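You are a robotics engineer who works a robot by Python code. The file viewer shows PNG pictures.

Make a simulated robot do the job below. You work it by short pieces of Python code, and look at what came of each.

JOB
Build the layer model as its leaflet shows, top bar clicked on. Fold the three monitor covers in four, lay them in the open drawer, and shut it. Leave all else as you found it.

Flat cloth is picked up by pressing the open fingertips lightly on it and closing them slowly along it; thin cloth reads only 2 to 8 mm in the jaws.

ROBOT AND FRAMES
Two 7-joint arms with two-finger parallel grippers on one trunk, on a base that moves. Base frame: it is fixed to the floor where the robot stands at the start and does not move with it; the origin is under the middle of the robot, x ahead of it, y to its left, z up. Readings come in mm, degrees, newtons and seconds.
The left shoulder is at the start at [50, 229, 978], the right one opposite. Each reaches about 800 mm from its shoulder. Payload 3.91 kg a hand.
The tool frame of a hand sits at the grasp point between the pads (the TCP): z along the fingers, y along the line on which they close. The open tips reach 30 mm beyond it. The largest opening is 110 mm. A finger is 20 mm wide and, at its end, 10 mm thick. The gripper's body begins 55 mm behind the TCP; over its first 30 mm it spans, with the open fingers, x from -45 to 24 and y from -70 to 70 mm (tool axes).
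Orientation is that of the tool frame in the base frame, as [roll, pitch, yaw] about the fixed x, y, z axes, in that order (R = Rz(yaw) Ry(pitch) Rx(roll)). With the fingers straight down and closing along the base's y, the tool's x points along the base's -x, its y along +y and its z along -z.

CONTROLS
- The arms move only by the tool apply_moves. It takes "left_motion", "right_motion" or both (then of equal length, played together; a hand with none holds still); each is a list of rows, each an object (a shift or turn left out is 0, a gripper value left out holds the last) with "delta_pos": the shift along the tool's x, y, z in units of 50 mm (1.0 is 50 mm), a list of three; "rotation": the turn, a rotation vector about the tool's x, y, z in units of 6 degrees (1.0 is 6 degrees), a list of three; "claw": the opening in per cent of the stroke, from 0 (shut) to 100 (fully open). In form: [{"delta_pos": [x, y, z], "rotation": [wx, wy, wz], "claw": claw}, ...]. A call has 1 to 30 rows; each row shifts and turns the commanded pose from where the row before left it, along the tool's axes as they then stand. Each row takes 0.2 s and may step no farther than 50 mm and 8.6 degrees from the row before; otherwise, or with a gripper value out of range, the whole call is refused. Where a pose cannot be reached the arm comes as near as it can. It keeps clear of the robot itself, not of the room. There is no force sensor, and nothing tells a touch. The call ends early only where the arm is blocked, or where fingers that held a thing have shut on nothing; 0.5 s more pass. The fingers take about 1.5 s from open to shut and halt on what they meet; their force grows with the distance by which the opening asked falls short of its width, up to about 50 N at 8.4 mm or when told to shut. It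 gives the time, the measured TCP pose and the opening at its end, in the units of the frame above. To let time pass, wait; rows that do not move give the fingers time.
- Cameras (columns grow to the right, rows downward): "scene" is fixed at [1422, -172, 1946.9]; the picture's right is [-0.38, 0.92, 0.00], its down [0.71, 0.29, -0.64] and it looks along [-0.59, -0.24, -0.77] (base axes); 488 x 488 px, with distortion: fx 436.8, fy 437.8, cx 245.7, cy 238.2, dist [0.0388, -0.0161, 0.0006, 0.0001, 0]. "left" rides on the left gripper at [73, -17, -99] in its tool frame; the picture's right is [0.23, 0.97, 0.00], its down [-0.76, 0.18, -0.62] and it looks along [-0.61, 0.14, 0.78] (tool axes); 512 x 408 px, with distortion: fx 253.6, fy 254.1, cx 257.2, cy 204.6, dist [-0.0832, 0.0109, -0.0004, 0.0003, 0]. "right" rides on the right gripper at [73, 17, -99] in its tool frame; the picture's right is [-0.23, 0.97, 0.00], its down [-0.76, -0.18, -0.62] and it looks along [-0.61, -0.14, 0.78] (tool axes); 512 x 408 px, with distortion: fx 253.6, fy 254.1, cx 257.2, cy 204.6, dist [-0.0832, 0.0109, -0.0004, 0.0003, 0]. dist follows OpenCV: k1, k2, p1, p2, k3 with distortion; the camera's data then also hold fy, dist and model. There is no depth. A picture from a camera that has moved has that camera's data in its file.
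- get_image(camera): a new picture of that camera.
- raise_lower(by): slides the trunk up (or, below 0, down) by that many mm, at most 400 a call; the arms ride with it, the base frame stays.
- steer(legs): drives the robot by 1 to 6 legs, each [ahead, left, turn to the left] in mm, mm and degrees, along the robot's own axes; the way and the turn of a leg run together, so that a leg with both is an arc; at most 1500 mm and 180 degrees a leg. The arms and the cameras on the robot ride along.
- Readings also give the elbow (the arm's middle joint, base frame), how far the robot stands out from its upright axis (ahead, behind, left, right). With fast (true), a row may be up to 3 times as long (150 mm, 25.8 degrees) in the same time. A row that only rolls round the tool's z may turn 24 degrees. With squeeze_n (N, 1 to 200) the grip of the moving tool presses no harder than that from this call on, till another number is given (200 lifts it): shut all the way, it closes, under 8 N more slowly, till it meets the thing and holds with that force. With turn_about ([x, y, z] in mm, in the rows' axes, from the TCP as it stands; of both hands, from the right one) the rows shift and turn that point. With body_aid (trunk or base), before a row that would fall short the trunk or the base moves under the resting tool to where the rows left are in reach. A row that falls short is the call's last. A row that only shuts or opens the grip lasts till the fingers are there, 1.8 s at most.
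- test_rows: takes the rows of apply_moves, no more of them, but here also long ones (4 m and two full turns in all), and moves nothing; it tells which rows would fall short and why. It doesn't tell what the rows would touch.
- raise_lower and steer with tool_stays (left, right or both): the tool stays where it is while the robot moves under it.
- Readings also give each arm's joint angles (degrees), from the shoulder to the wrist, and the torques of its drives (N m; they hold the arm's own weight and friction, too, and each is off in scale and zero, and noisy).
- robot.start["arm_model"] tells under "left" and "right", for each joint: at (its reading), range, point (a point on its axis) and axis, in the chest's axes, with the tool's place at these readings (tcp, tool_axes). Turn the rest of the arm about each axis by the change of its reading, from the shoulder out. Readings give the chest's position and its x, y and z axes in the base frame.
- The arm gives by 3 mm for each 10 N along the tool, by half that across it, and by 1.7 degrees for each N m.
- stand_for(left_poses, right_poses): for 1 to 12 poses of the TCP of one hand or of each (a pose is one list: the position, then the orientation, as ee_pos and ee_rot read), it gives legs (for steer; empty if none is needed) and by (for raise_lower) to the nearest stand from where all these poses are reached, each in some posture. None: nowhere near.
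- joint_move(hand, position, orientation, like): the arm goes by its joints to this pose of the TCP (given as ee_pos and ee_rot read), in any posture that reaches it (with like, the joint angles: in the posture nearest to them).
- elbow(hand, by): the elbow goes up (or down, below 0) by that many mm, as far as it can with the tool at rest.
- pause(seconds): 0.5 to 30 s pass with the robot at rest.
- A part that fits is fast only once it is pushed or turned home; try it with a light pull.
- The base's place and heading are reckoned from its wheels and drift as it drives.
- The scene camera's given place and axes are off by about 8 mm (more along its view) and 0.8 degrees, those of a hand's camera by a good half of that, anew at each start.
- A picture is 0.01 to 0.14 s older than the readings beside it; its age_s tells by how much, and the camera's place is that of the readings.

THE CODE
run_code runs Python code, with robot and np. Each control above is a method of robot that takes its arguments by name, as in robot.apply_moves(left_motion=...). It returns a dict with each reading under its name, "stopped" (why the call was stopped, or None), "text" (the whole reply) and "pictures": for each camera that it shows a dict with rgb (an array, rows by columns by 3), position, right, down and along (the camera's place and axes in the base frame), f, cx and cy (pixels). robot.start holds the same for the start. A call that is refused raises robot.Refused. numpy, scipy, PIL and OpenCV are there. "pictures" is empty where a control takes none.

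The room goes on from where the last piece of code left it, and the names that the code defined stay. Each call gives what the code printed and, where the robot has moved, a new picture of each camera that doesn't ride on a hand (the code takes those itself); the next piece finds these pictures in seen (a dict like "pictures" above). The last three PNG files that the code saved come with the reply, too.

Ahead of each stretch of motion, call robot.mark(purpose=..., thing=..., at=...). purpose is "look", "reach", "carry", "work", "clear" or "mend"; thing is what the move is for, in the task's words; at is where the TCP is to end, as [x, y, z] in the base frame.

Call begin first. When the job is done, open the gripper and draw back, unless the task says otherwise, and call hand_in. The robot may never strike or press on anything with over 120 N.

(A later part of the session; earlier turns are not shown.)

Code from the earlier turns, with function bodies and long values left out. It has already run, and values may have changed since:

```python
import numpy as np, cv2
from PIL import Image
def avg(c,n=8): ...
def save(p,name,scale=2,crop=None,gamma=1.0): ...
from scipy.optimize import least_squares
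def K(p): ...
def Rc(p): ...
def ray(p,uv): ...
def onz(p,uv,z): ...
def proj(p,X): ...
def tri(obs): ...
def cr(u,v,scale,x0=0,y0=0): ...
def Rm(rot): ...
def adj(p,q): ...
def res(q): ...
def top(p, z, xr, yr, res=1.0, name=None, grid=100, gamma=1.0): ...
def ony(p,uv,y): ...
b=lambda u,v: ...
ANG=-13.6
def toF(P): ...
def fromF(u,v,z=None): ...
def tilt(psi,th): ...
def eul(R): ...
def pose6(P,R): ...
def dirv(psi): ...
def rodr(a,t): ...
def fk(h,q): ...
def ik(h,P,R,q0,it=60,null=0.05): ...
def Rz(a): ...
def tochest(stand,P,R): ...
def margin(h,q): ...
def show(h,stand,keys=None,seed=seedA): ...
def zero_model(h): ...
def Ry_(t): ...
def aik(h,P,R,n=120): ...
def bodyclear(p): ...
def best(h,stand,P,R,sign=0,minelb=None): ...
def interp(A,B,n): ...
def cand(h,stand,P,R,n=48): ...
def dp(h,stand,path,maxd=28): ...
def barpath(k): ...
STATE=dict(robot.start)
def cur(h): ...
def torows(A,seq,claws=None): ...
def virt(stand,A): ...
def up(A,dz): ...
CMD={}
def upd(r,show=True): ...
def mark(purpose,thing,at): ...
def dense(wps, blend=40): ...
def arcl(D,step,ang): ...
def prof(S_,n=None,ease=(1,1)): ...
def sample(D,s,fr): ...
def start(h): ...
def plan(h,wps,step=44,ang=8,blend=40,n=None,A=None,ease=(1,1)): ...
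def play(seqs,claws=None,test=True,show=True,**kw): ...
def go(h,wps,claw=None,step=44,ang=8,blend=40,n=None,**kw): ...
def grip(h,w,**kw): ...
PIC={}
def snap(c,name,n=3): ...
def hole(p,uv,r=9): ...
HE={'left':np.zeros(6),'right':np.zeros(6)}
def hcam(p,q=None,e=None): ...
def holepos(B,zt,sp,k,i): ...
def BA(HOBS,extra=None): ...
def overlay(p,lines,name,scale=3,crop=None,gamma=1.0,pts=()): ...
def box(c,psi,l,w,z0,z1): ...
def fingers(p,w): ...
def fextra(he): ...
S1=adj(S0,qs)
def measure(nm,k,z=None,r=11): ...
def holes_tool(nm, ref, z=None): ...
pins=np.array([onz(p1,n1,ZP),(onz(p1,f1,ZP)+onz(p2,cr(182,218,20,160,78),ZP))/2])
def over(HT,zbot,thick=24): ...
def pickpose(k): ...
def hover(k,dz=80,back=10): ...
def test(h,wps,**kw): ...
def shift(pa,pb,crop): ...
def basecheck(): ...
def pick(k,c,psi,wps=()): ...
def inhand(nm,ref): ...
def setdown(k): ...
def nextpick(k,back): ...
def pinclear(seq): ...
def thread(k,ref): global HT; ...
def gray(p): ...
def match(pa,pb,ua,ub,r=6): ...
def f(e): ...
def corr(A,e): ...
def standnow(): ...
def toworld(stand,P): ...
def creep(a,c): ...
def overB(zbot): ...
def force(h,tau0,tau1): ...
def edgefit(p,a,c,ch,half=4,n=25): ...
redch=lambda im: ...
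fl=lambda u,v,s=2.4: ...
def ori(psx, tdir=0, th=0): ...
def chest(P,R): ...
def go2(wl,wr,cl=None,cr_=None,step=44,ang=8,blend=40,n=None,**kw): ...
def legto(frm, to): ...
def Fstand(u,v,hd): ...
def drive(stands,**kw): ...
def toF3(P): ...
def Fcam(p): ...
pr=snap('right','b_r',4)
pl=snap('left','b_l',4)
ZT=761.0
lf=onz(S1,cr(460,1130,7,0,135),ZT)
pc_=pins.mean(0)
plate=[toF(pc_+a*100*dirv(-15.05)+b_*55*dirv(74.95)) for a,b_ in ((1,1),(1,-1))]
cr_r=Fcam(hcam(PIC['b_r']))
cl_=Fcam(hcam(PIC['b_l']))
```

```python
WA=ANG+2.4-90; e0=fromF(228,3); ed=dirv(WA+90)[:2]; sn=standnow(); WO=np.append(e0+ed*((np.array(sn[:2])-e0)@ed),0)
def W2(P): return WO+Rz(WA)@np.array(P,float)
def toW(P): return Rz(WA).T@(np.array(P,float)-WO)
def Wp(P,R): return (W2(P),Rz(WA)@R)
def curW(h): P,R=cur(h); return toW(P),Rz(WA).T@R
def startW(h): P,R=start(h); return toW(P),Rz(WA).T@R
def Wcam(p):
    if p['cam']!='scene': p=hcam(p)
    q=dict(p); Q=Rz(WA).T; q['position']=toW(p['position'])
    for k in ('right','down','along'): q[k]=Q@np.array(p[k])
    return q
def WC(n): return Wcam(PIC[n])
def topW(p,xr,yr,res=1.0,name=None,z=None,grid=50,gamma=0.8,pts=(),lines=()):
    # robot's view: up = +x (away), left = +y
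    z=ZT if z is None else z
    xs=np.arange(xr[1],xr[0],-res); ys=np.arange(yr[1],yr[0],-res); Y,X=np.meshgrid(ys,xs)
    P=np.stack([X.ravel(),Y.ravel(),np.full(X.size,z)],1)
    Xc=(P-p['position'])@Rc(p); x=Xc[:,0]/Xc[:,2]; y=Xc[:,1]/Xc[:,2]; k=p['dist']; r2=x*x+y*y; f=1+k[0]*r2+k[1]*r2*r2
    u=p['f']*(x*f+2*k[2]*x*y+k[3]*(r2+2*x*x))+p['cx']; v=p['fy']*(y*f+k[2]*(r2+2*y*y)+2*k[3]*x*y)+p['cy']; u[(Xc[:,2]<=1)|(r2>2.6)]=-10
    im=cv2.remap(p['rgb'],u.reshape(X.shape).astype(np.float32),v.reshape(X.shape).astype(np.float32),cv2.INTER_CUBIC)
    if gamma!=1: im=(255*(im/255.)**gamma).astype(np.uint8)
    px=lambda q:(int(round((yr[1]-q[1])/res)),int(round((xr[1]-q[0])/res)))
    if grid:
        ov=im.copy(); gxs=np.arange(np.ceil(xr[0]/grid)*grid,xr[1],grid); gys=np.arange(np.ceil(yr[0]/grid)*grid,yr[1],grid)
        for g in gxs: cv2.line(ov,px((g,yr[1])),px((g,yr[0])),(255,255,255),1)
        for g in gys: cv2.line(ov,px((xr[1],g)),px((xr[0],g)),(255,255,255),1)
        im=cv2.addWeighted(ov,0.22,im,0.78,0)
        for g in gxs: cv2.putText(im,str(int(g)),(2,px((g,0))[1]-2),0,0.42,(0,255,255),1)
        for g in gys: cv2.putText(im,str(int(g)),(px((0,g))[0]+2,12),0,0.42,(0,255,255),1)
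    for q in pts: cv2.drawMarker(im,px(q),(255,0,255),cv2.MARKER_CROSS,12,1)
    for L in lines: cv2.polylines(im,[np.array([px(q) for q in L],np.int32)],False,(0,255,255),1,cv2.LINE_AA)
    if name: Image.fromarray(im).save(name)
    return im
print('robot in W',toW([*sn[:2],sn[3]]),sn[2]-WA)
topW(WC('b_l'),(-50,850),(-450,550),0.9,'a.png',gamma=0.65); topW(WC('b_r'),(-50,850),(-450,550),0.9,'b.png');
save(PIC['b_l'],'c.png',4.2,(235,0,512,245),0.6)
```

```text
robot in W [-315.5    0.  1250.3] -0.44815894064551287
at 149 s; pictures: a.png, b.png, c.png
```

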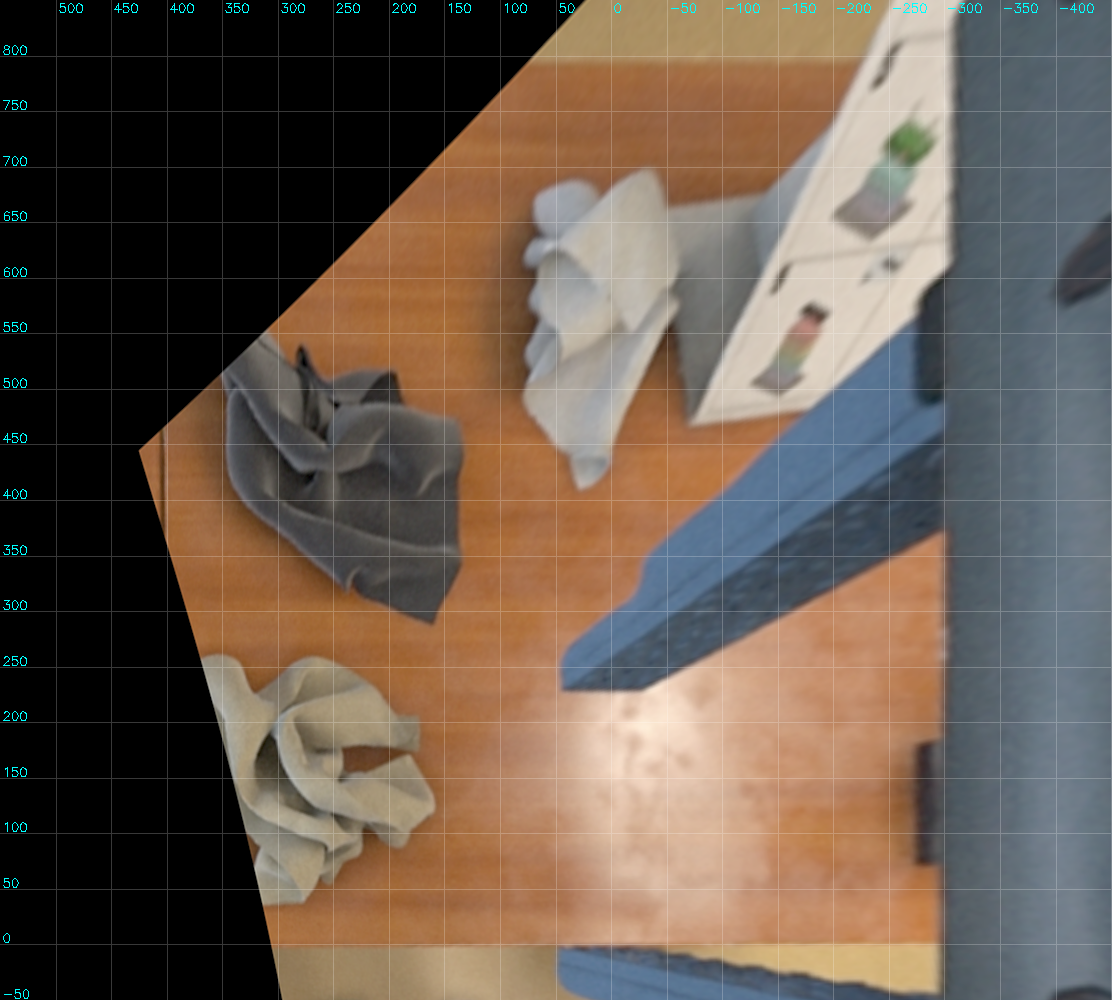

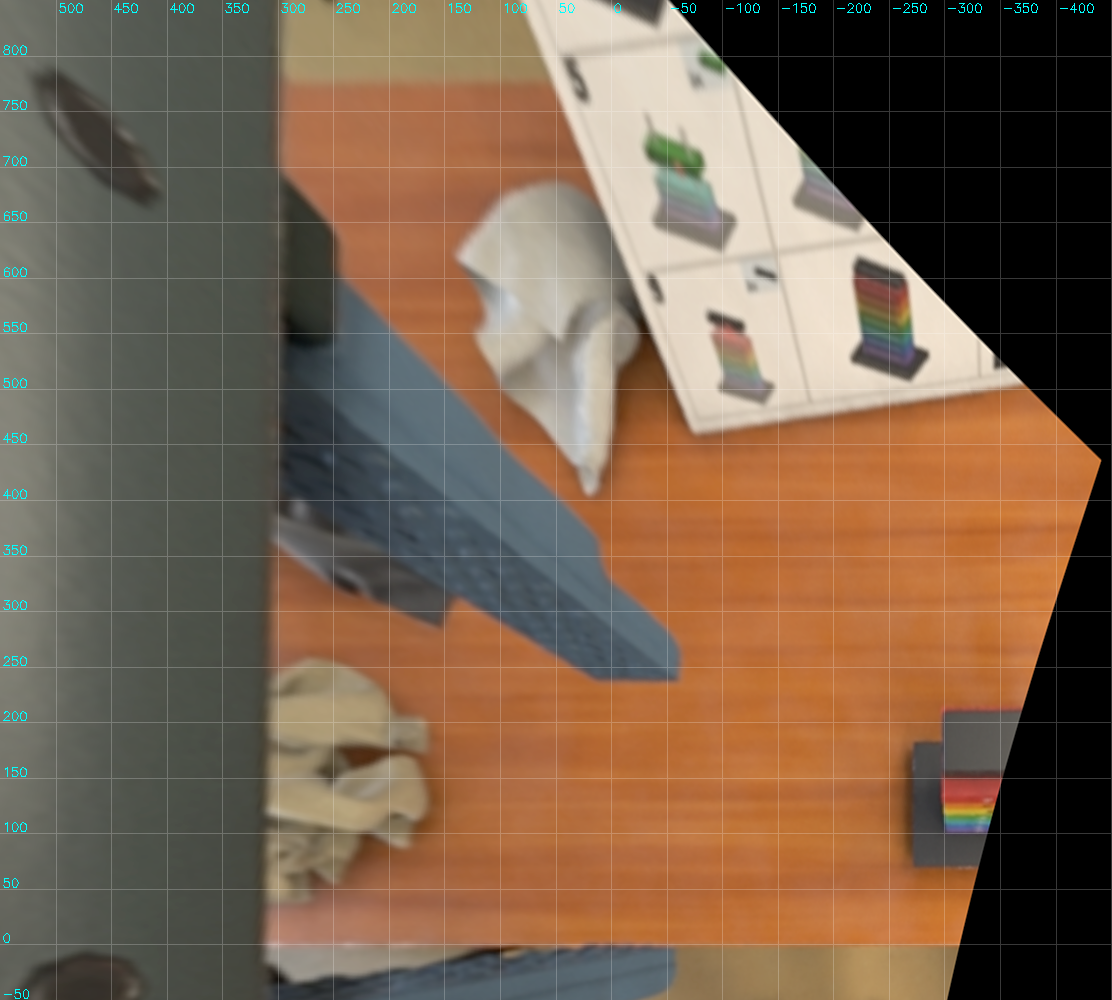

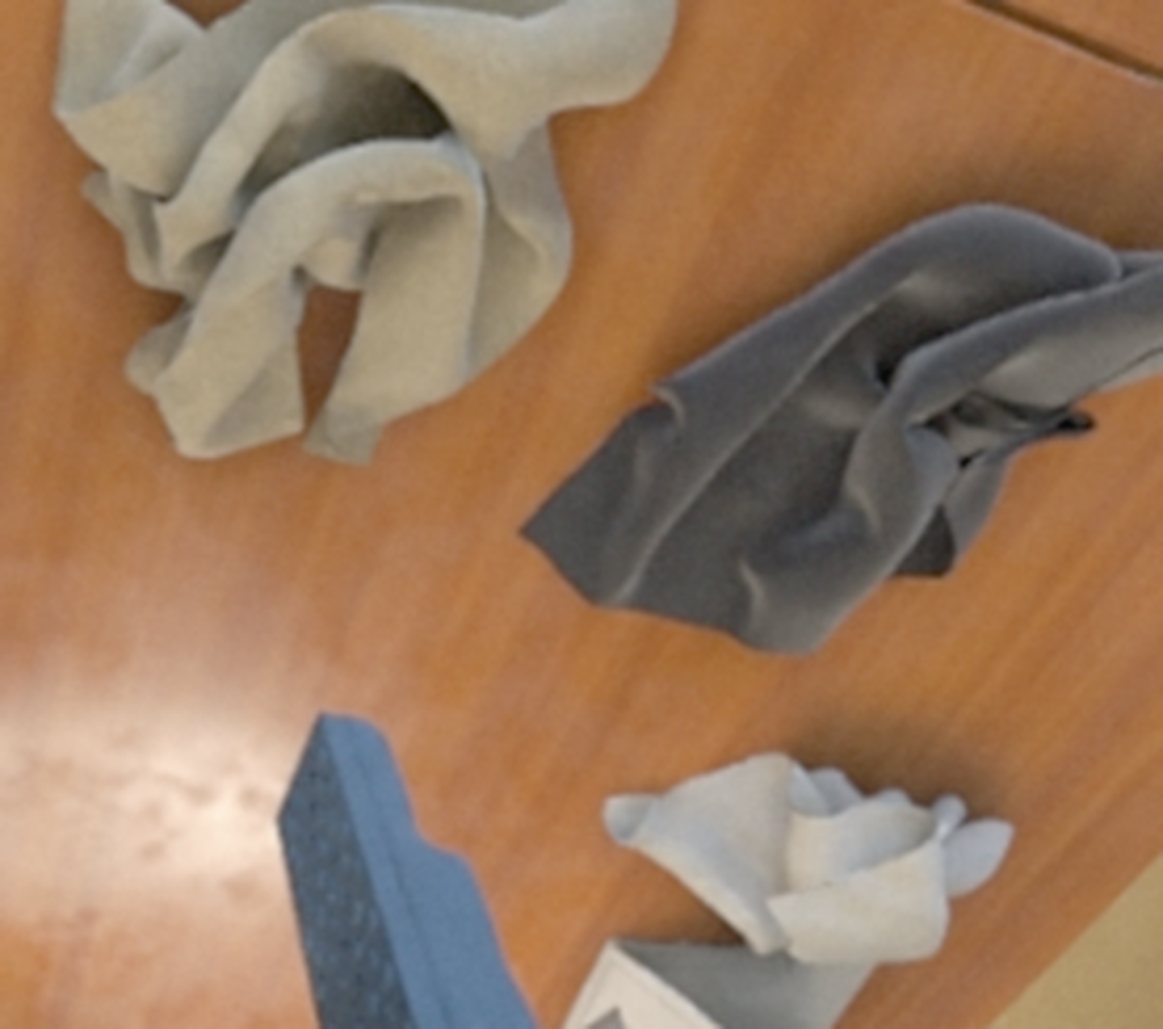

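```python
def goW(h,wps,**kw): return go(h,[Wp(*w) for w in wps],show=False,**kw) and rep(h)
def rep(*hs):
    for h in hs:
        P,R=curW(h); e=P-startW(h)[0]; print('t',STATE['time'],h,'W',P,'err',e,'grip',STATE[h+'_grip_width'],'q',np.round(STATE[h+'_joint angles']).astype(int).tolist())
    return True
def go2W(wl,wr,**kw): return go2([Wp(*w) for w in wl],[Wp(*w) for w in wr],show=False,**kw) and rep('left','right')
def testW(**kw):
    return robot.test_rows(**{h+'_motion':torows(start(h),[Wp(*w) for w in wps]) for h,wps in kw.items()})['text']
def markW(purpose,thing,at): mark(purpose,thing,W2(at))
def V(*a): return np.array(a,float)
markW('reach','beige monitor cover',[170,200,790])
r=robot.steer(legs=[[85,0,0]]); upd(r,False); CMD.clear(); print(r['stopped'])
r=robot.raise_lower(by=-100); upd(r,False); print(r['stopped']); sn=standnow(); print('robot in W',toW([*sn[:2],sn[3]]),sn[2]-WA)
goW('left',[(V(140,285,950),ori(90,90,22))])
p=snap('left','be1',6); save(p,'a.png',2.4,None,0.8); topW(WC('be1'),(0,300),(120,440),0.3,'b.png',z=775);
```

```text
None
None
robot in W [-230.4   -0.6 1151.9] -0.4065662723768355
t 153.3 left W [139.9 285.4 949.3] err [-0.1  0.4 -0.7] grip 59.6 q [85, 58, -90, 124, 77, -108, -25]
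at 153 s; pictures: scene, a.png, b.png
```

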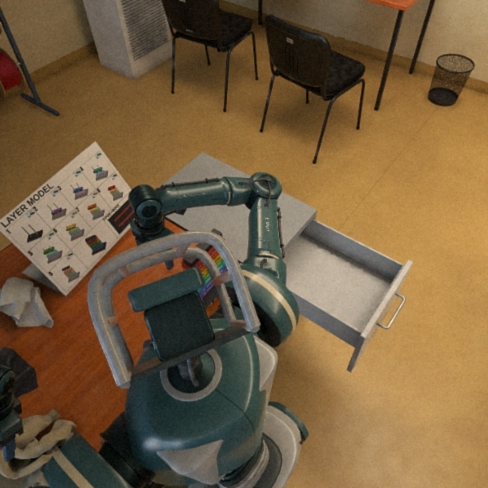

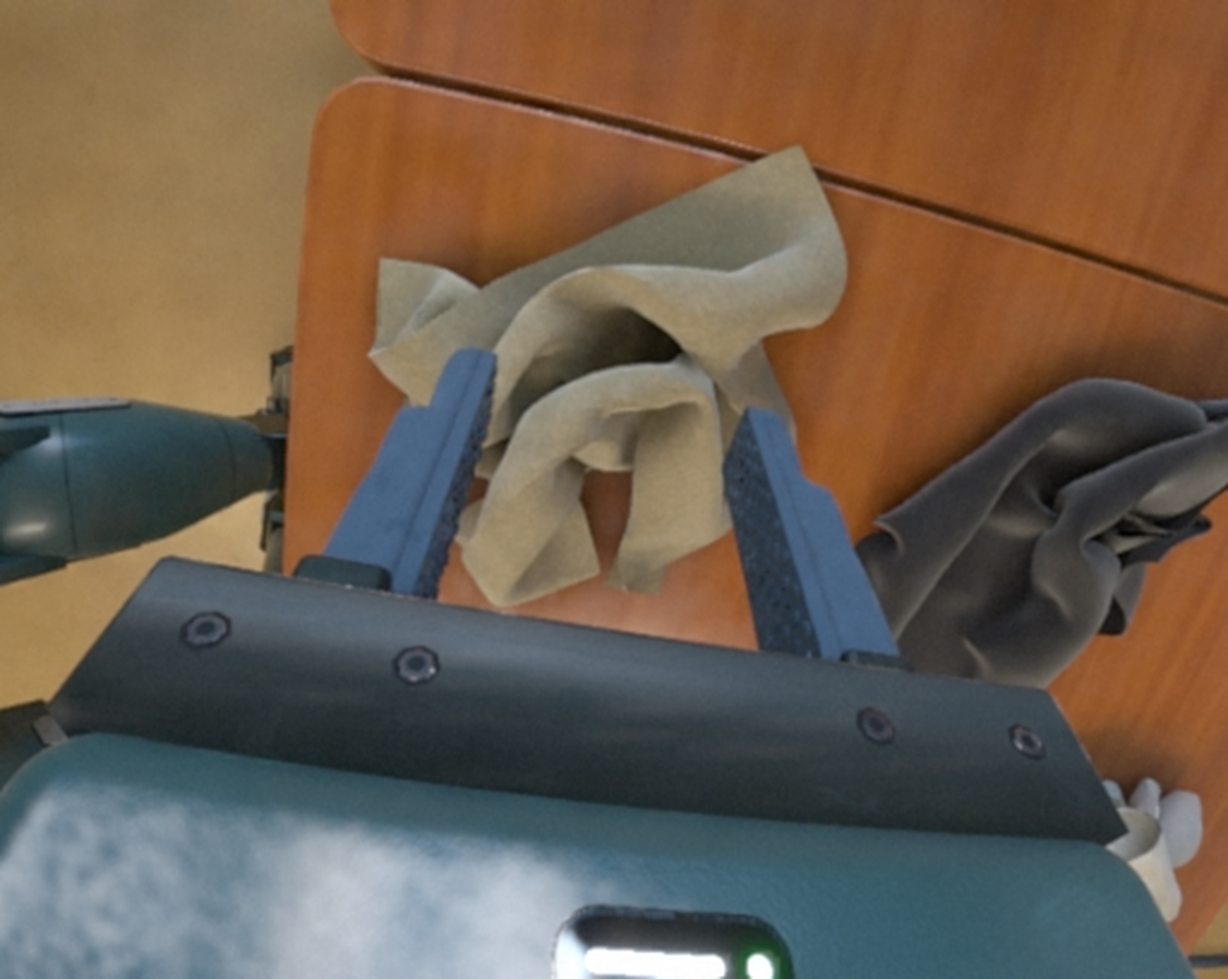

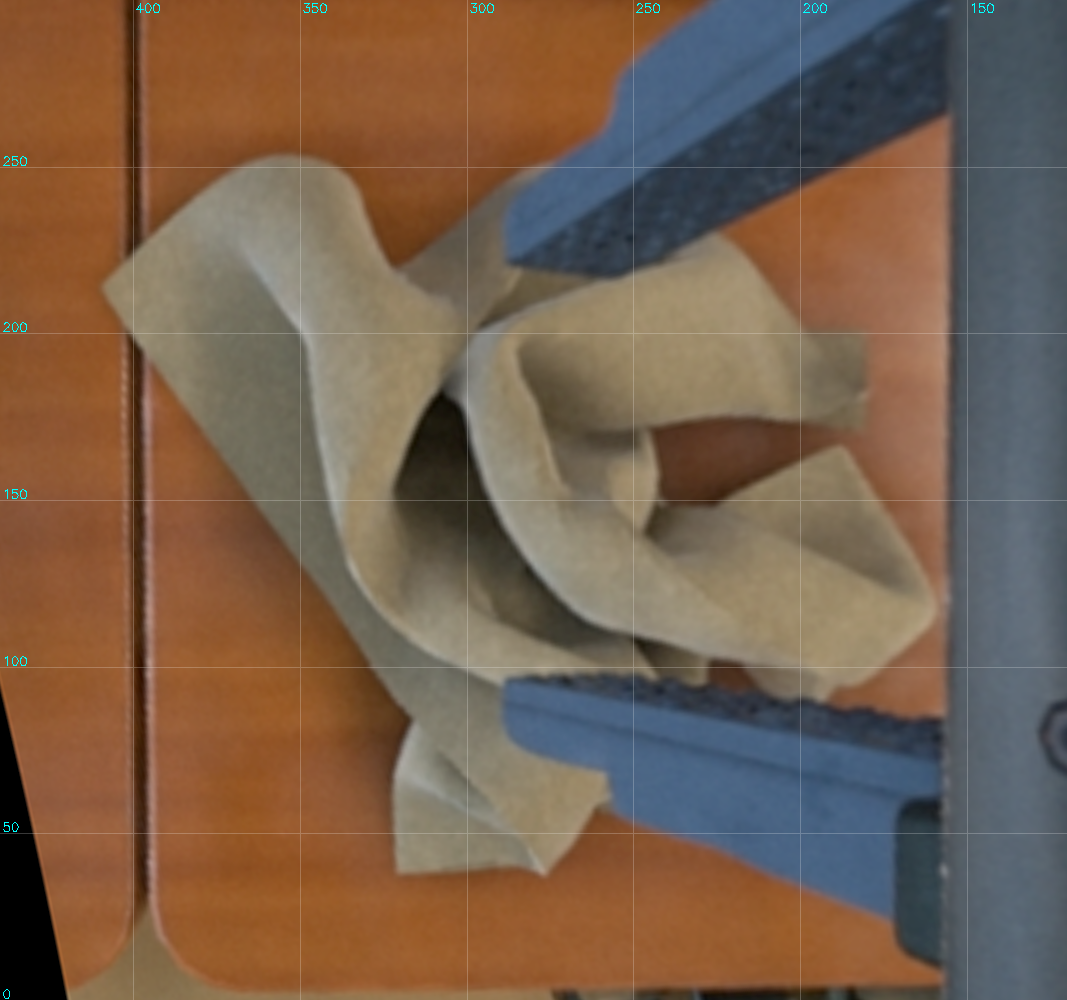

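```python
def zoom(p,name,crop,scale,lo=1,hi=99.5):
    a=p['rgb'][crop[1]:crop[3],crop[0]:crop[2]].astype(float); l,h=np.percentile(a,lo),np.percentile(a,hi)
    a=np.clip((a-l)/(h-l),0,1); Image.fromarray((a*255).astype(np.uint8)).resize((int(a.shape[1]*scale),int(a.shape[0]*scale)),Image.LANCZOS).save(name)
p=snap('left','be1',16)
zoom(p,'a.png',(145,95,235,185),11); zoom(PIC['b_l'],'b.png',(240,0,320,75),12); zoom(p,'c.png',(180,140,320,260),8)
```

```text
at 153 s; pictures: a.png, b.png, c.png
```

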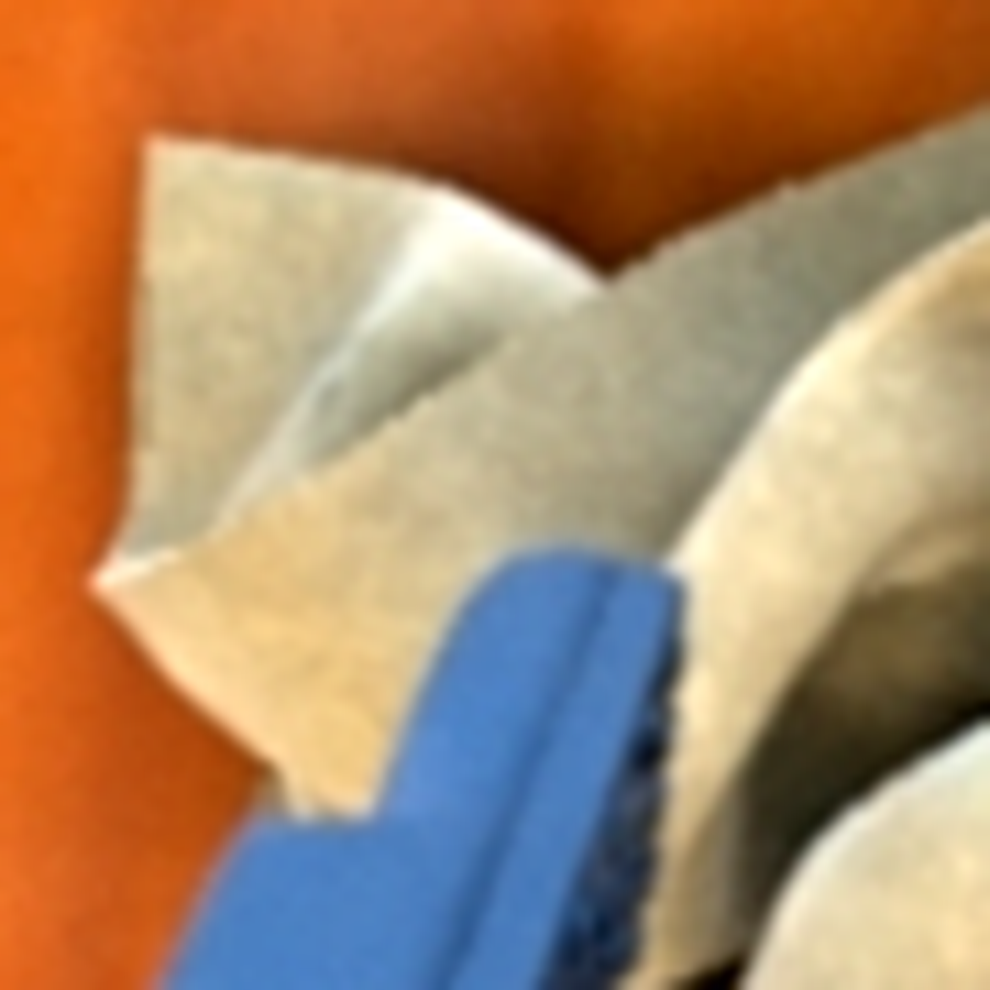

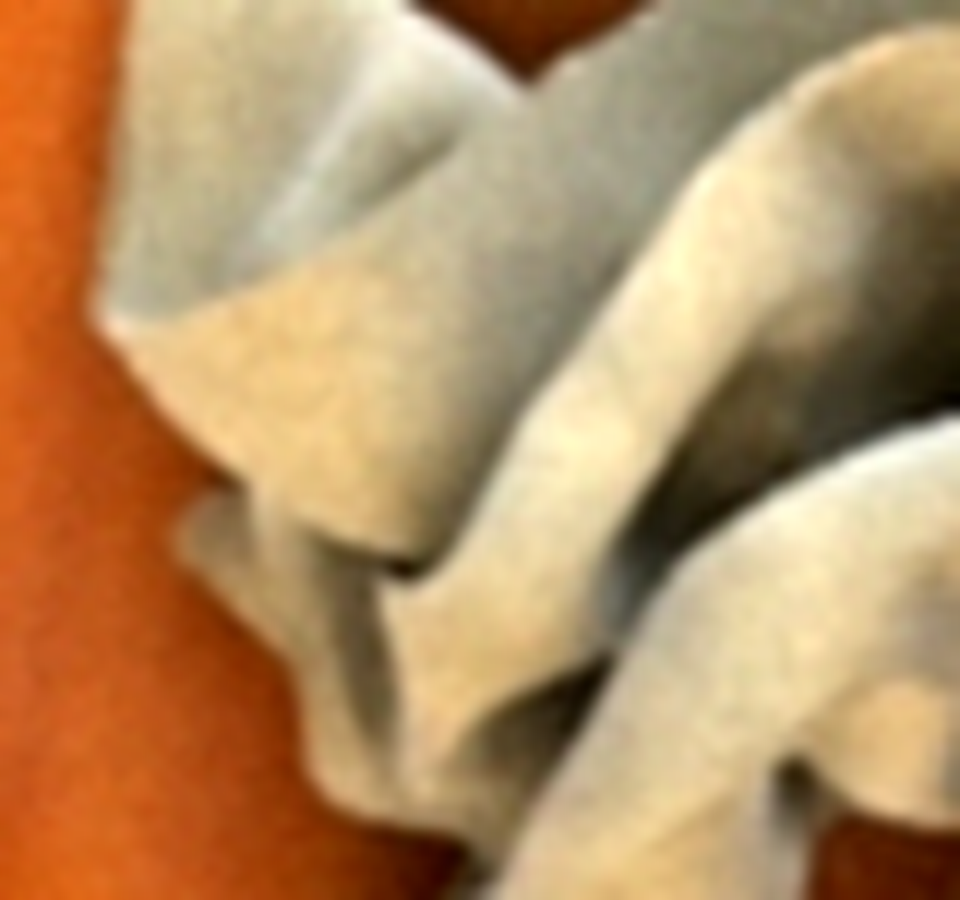

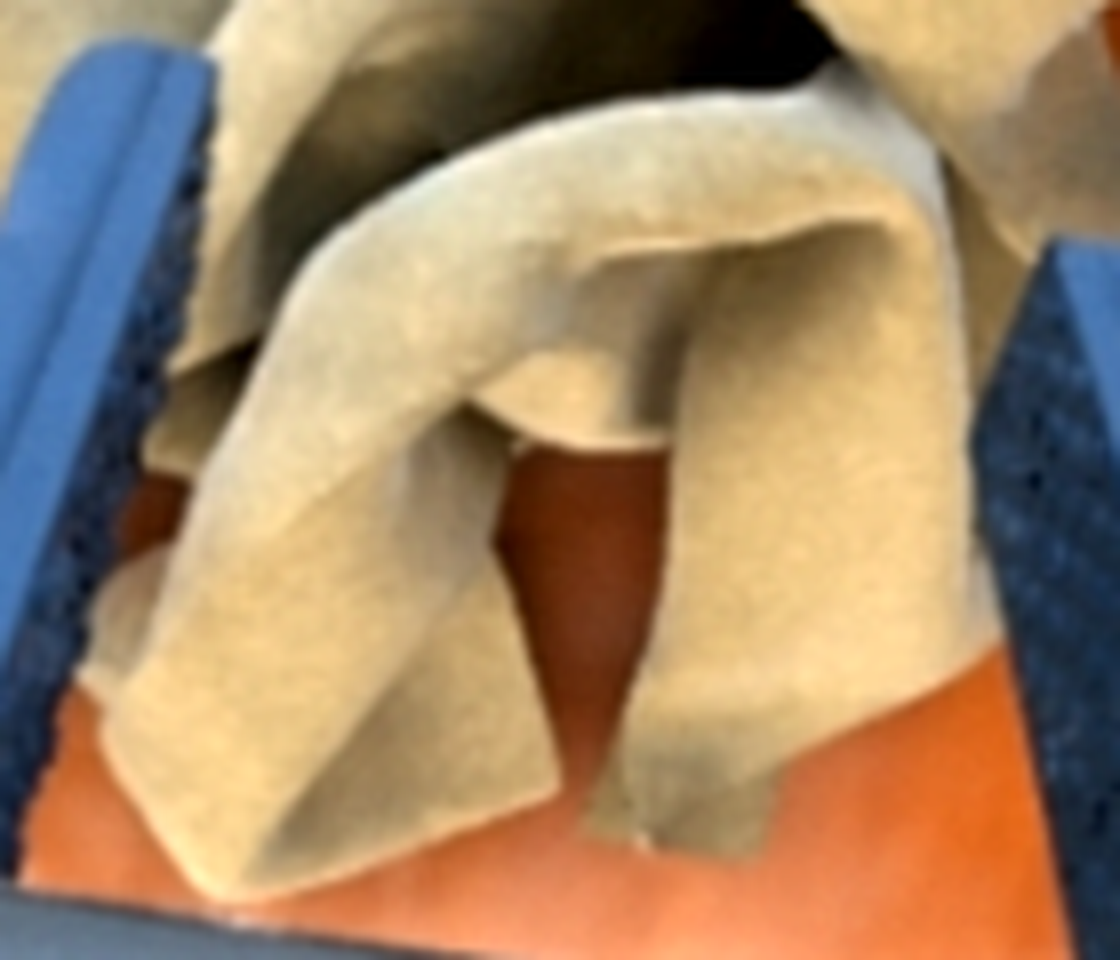

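```python
markW('reach','beige monitor cover',[208,378,791])
goW('left',[(V(208,378,850),ori(82))],claw=38)
p=snap('left','be2',6); save(p,'a.png',2.4,None,0.8)
```

```text
t 155.1 left W [208.5 378.3 849.1] err [ 0.5  0.3 -0.9] grip 37.7 q [73, 69, -89, 98, 82, -76, -68]
at 155 s; pictures: scene, a.png
```

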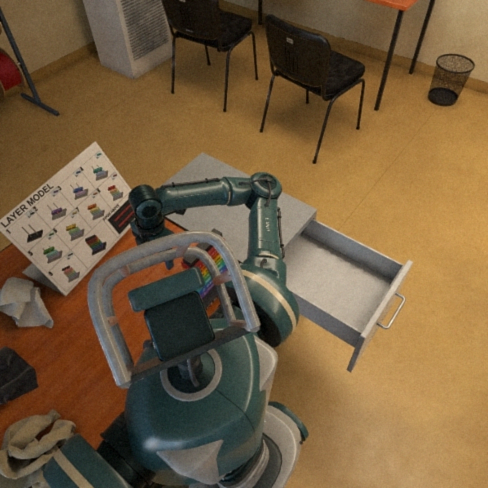

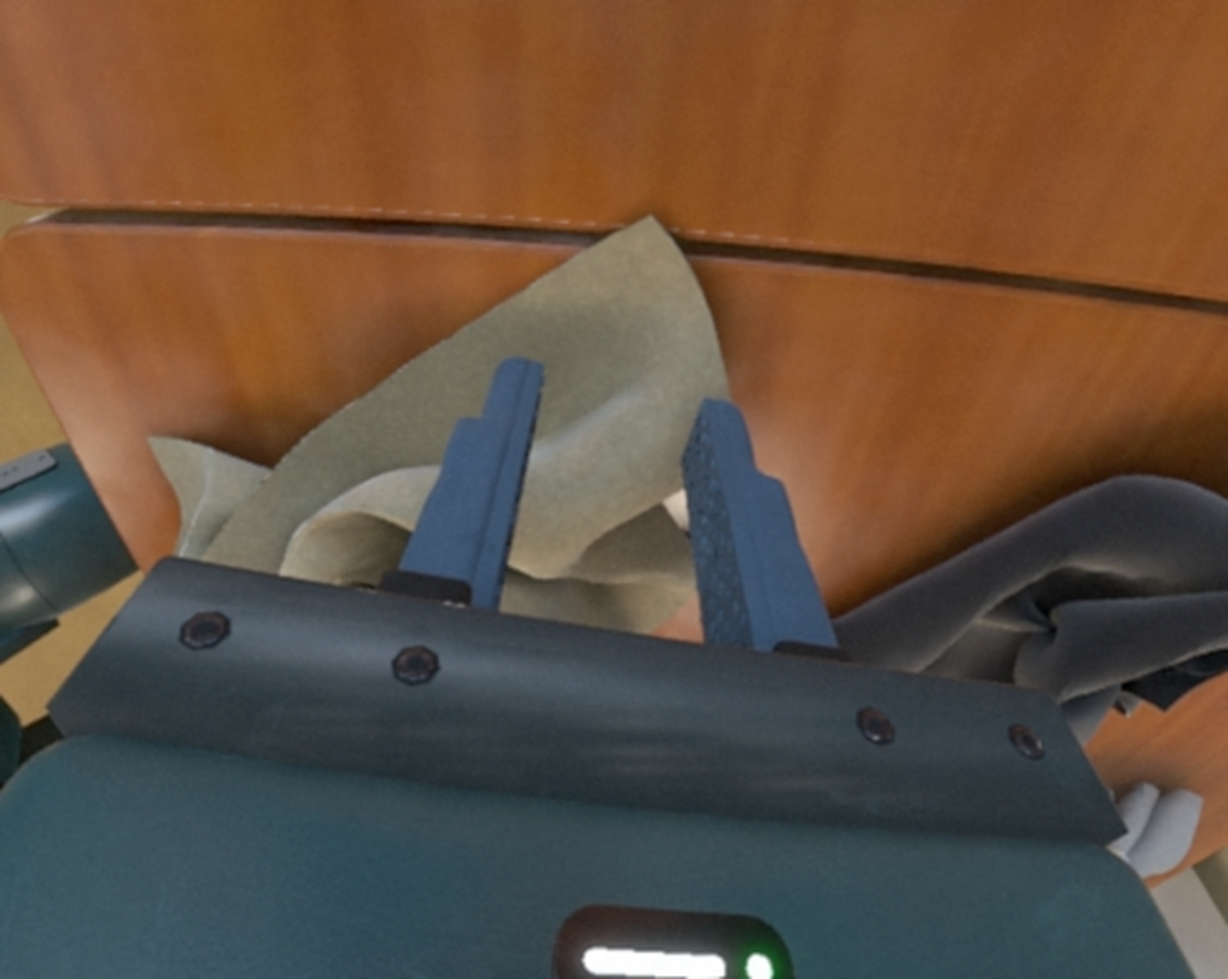

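```python
p=PIC['be2']
for (x,s),uv in [((10,1),(703,400)),((-10,1),(683,458)),((10,-1),(543,364))]:
    print(proj(hcam(p),p['P']+p['R']@np.array([x*0.9,s*(37.7/2+1),29.3]))[0],np.array(cr(*uv,2.4)))
p=PIC['be1']
for (x,s),uv in [((10,1),(747,408)),((-10,1),(724,470)),((10,-1),(496,354))]:
    print(proj(hcam(p),p['P']+p['R']@np.array([x*0.9,s*(59.6/2+1),29.3]))[0],np.array(cr(*uv,2.4)))
print('A',tri([(WC('be1'),cr(801,146,2.4)),(WC('be2'),cr(652,214,2.4))]))
print('B',tri([(WC('be1'),cr(379,258,2.4)),(WC('be2'),cr(149,437,2.4))]))
print('C',tri([(WC('be1'),cr(599,573,2.4)),(WC('b_l'),cr(304,428,4.2,235,0))]))
print('seam',onz(WC('be1'),cr(600,122,2.4),ZT),onz(WC('be2'),cr(450,226,2.4),ZT),onz(WC('b_l'),cr(1060,35,4.2,235,0),ZT))
```

```text
[293.6 161.5] [292.6 166.4]
[284.6 186.7] [284.3 190.5]
[225.2 147.1] [226.  151.4]
[311.5 165.3] [311.  169.7]
[301.3 190. ] [301.4 195.5]
[205.5 143.1] [206.4 147.2]
A (array([215.8, 410.9, 770.5]), [array([-0.3, -0.3]), array([0.6, 0.4])])
B (array([ 36. , 320.2, 766.7]), [array([0.6, 0.7]), array([-1.1, -0.4])])
C (array([167.2, 187.1, 775.9]), [array([0.7, 0.6]), array([-0.5, -0.5])])
seam [123.7 400.9 761. ] [156.6 400.8 761. ] [412.  403.6 761. ]
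at 155 s; pictures: none, as the robot has not moved
```

```python
LF=[('be2',37.7,(10,1),(703,400)),('be2',37.7,(-10,1),(683,458)),('be2',37.7,(10,-1),(543,364)),('be1',59.6,(10,1),(747,408)),('be1',59.6,(-10,1),(724,470)),('be1',59.6,(10,-1),(496,354))]
LP=[[('be1',cr(801,146,2.4)),('be2',cr(652,214,2.4))],[('be1',cr(379,258,2.4)),('be2',cr(149,437,2.4))],[('be1',cr(599,573,2.4)),('b_l',cr(304,428,4.2,235,0))],[('b_r',cr(217,370,2)),('b_l',cr(760,449,2))],[('b_r',cr(297,421,2)),('b_l',cr(758,382,2))]]
def f(he):
    r=[he[:3]/0.3,he[3:]/2.5]
    for n,w,(x,s),uv in LF: p=PIC[n]; r.append((proj(hcam(p,he),p['P']+p['R']@np.array([x*0.9,s*(w/2+1),29.3]))[0]-cr(*uv,2.4))/1.2)
    for o in LP:
        obs=[(hcam(PIC[n],he if PIC[n]['cam']=='left' else None),uv) for n,uv in o]; X,_=tri(obs); r+=[(proj(p,X)[0]-uv)/0.8 for p,uv in obs]
    return np.concatenate(r)
s=least_squares(f,np.zeros(6),diff_step=None); HE['left']=s.x; print(np.round(s.x,2).tolist(),s.cost)
A_,_=tri([(WC('be1'),cr(801,146,2.4)),(WC('be2'),cr(652,214,2.4))]); print(A_)
g=A_+33*dirv(-98); g[2]=ZT+30-2
goW('left',[(g,ori(82))],step=22)
p=snap('left','be3',3); save(p,'a.png',2,None,0.8); print(STATE['left_joint torques'])
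```

```text
[0.39, -0.07, 0.13, 2.88, 0.32, 0.18] 6.119356654077017
[214.9 413.7 769.2]
t 156.4 left W [211.1 380.5 795.8] err [ 0.9 -0.5  6.8] grip 37.7 q [69, 65, -93, 92, 80, -69, -69]
[7.37, 2.79, 3.59, 0.61, -0.49, 0.26, -0.16]
at 156 s; pictures: scene, a.png
```

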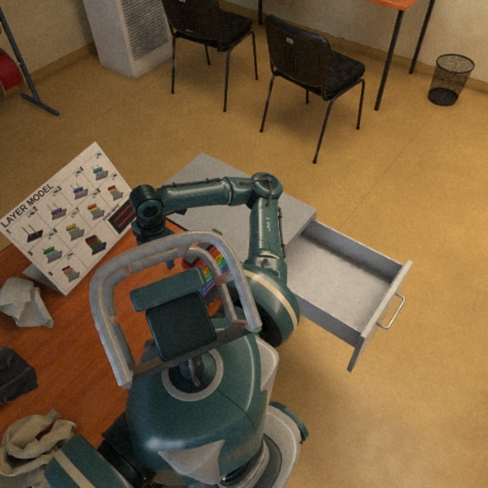

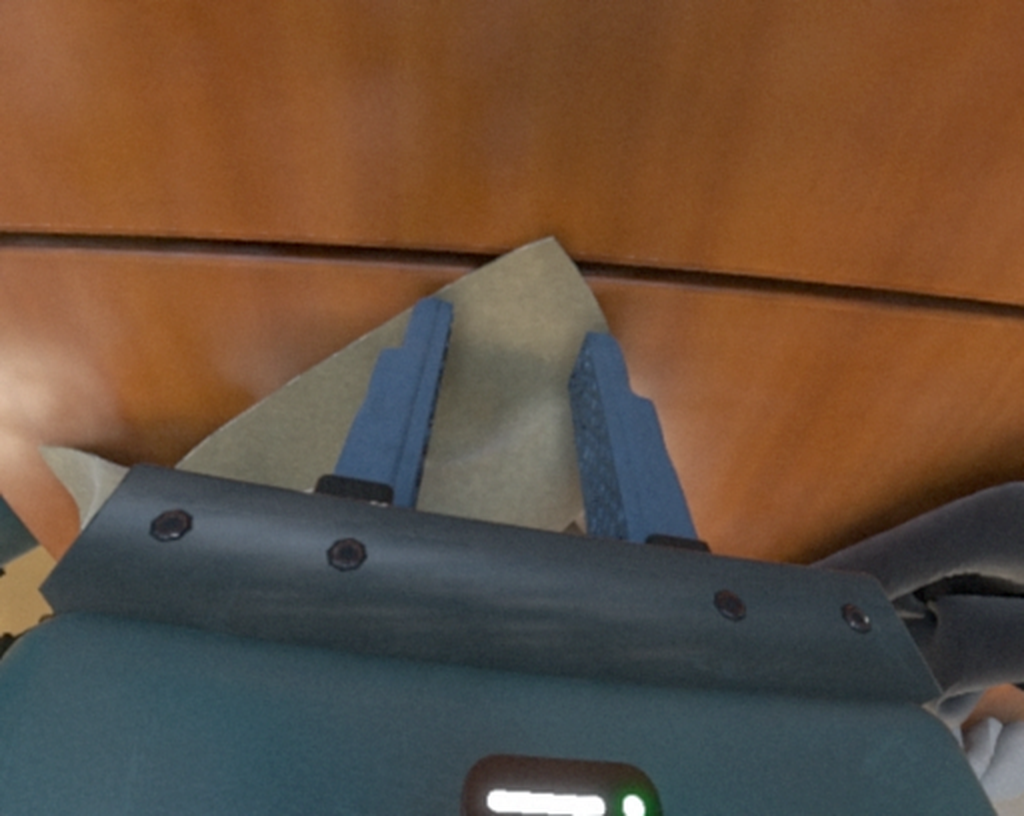

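```python
def pinch(hs,z=None,w0=38,force=40):
    seqs={}; cl={}
    ws=[w for w in np.arange(w0-7,11,-7)]+[0,0,0]
    for h in hs:
        P,R=startW(h)
        if z is not None: P=P.copy(); P[2]=z[h] if isinstance(z,dict) else z
        seqs[h]=[Wp(P,R)]*len(ws); cl[h]=ws
    r=play(seqs,cl,test=False,show=False,squeeze_n=force); rep(*hs); return r
pinch(['left'],792.5)
p=snap('left','be4',3); save(p,'a.png',4,(170,70,370,270),0.8)
P,R=startW('left'); goW('left',[(P+[0,0,45],R)],step=25)
p=snap('left','be5',3); save(p,'b.png',2,None,0.8)
```

```text
t 158.9 left W [211.5 380.5 795.9] err [ 1.3 -0.5  3.4] grip 0.0 q [69, 66, -93, 93, 80, -68, -69]
t 160.2 left W [210.4 381.3 836.9] err [ 0.1  0.3 -0.6] grip 0.0 q [72, 68, -90, 97, 81, -74, -68]
at 160 s; pictures: scene, a.png, b.png
```

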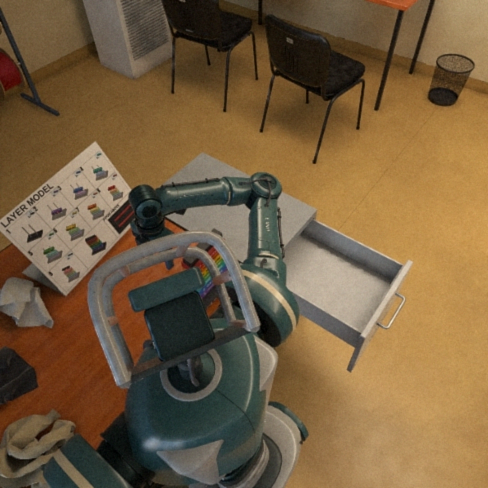

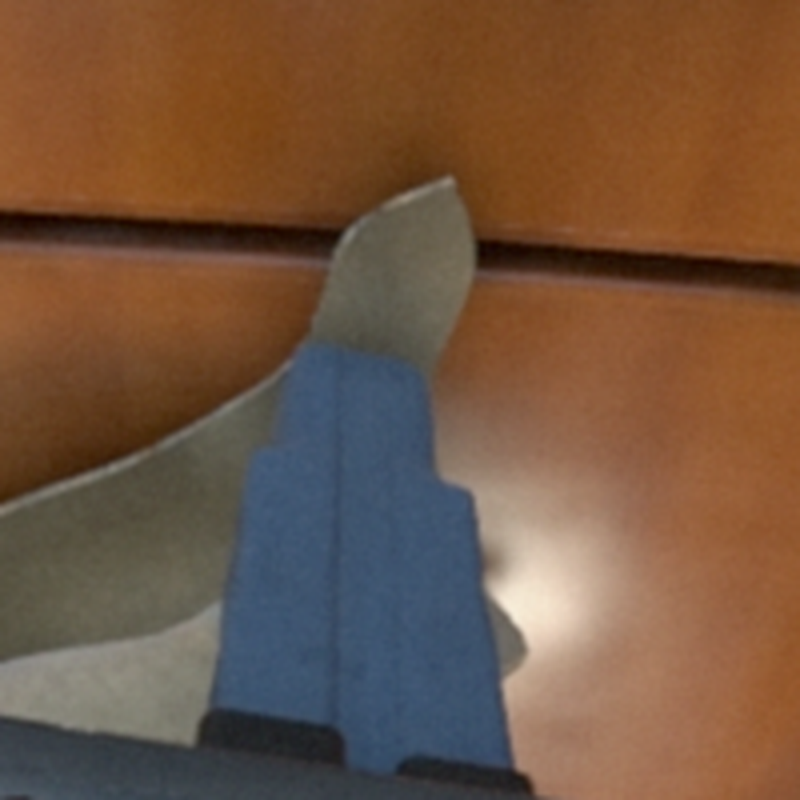

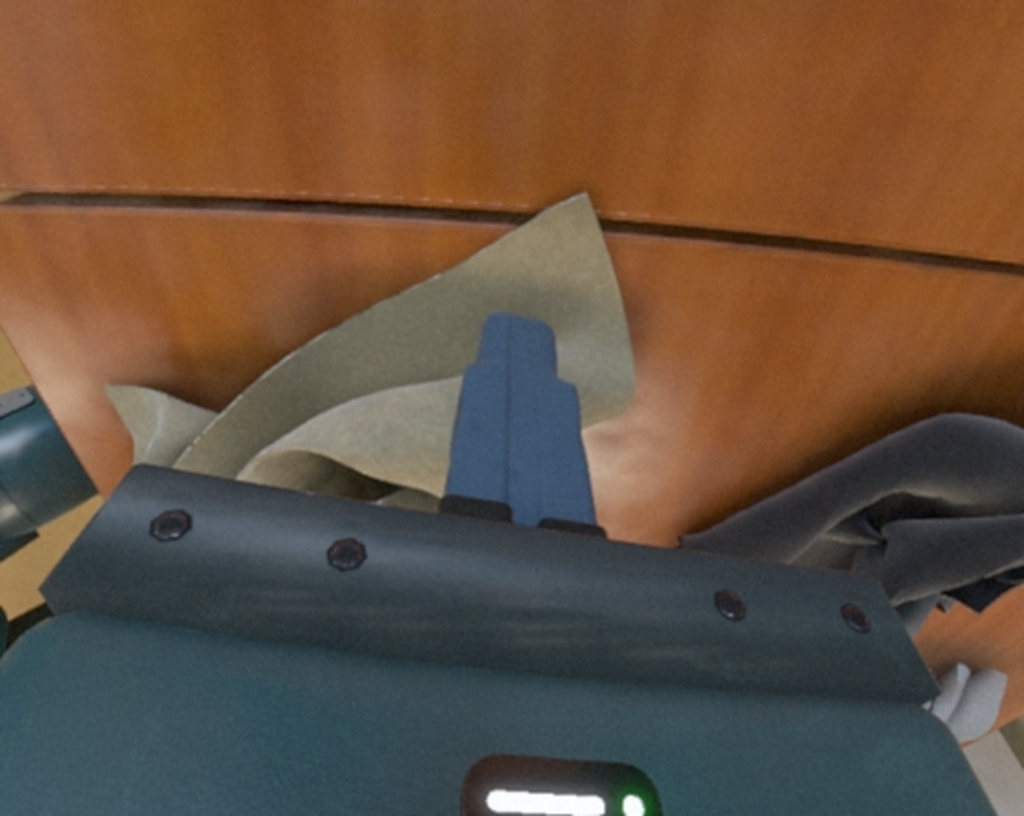

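```python
topW(WC('be5'),(100,300),(290,440),0.2,'a.png',z=765,grid=20); topW(WC('be4'),(100,300),(290,440),0.2,'b.png',z=765,grid=20);
```

```text
at 160 s; pictures: a.png, b.png
```

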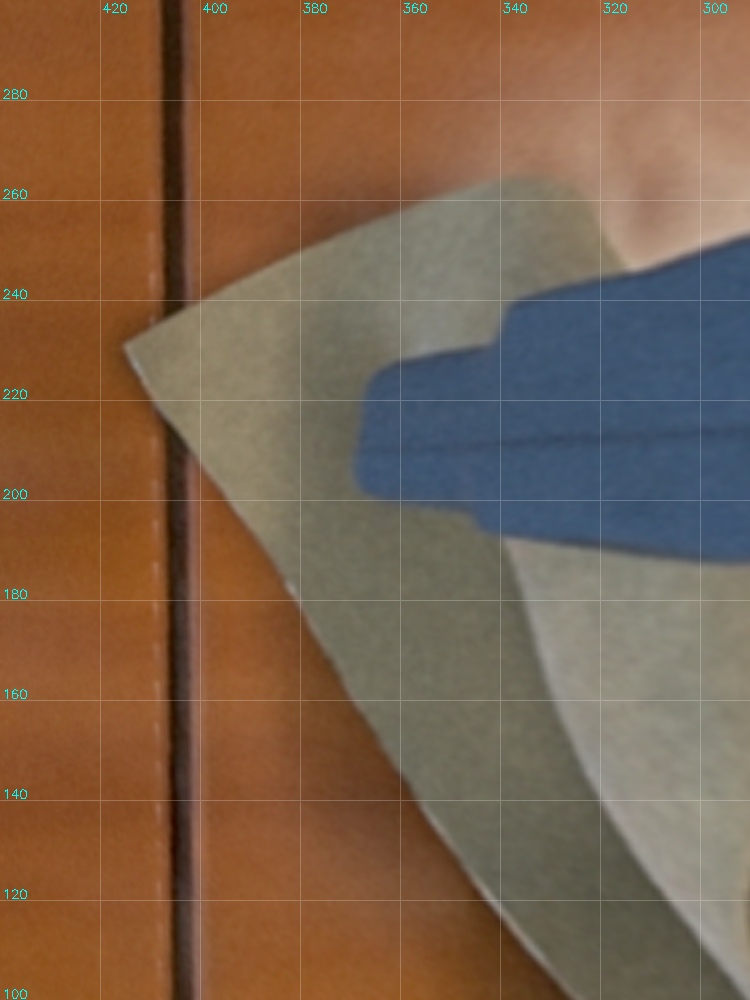

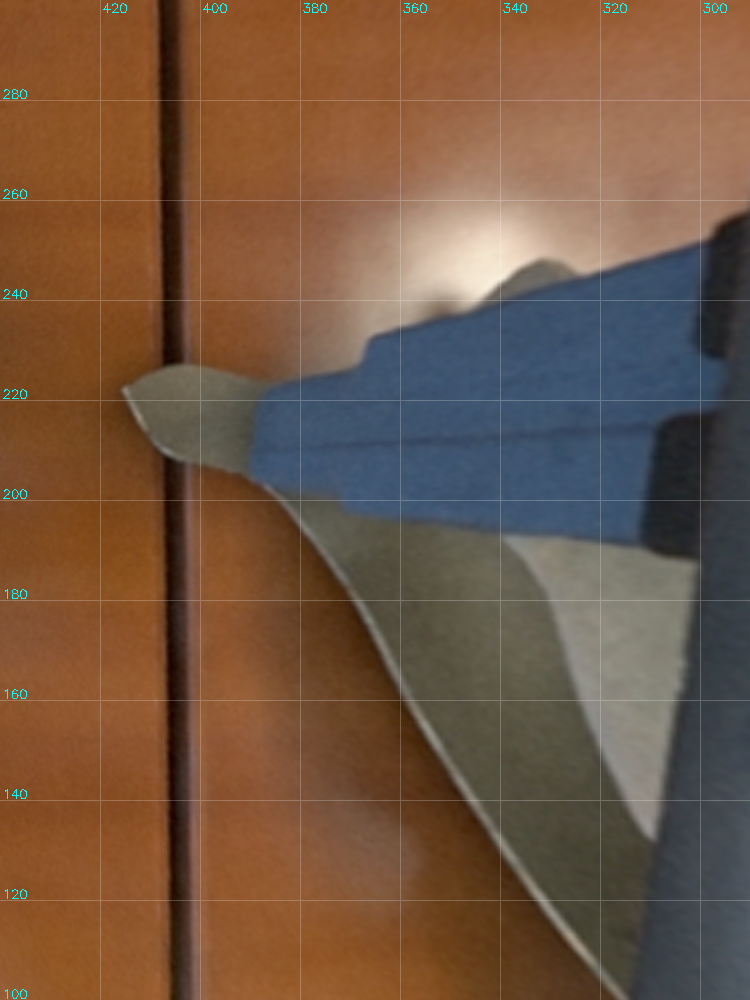

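```python
markW('mend','beige monitor cover',[210,368,796])
g=V(231,415,793)+30*dirv(-64)+39*dirv(-150); R=ori(120)
goW('left',[(g+[0,0,28],R),(g,R)],claw=58,step=25,blend=20)
p=snap('left','be3',3); save(p,'a.png',4,(150,70,370,270),0.8)
t0=STATE['time']; r=grip('left',0,squeeze_n=5,show=False); rep('left')
p=snap('left','be4',3); save(p,'b.png',4,(150,70,370,270),0.8)
```

```text
t 162.4 left W [211.3 368.6 795.8] err [0.9 0.1 2.8] grip 57.4 q [68, 65, -92, 93, 79, -70, -29]
t 166.2 left W [210.8 367.7 795.8] err [ 0.4 -0.8  2.8] grip 10.7 q [68, 65, -92, 94, 79, -69, -28]
at 166 s; pictures: scene, a.png, b.png
```

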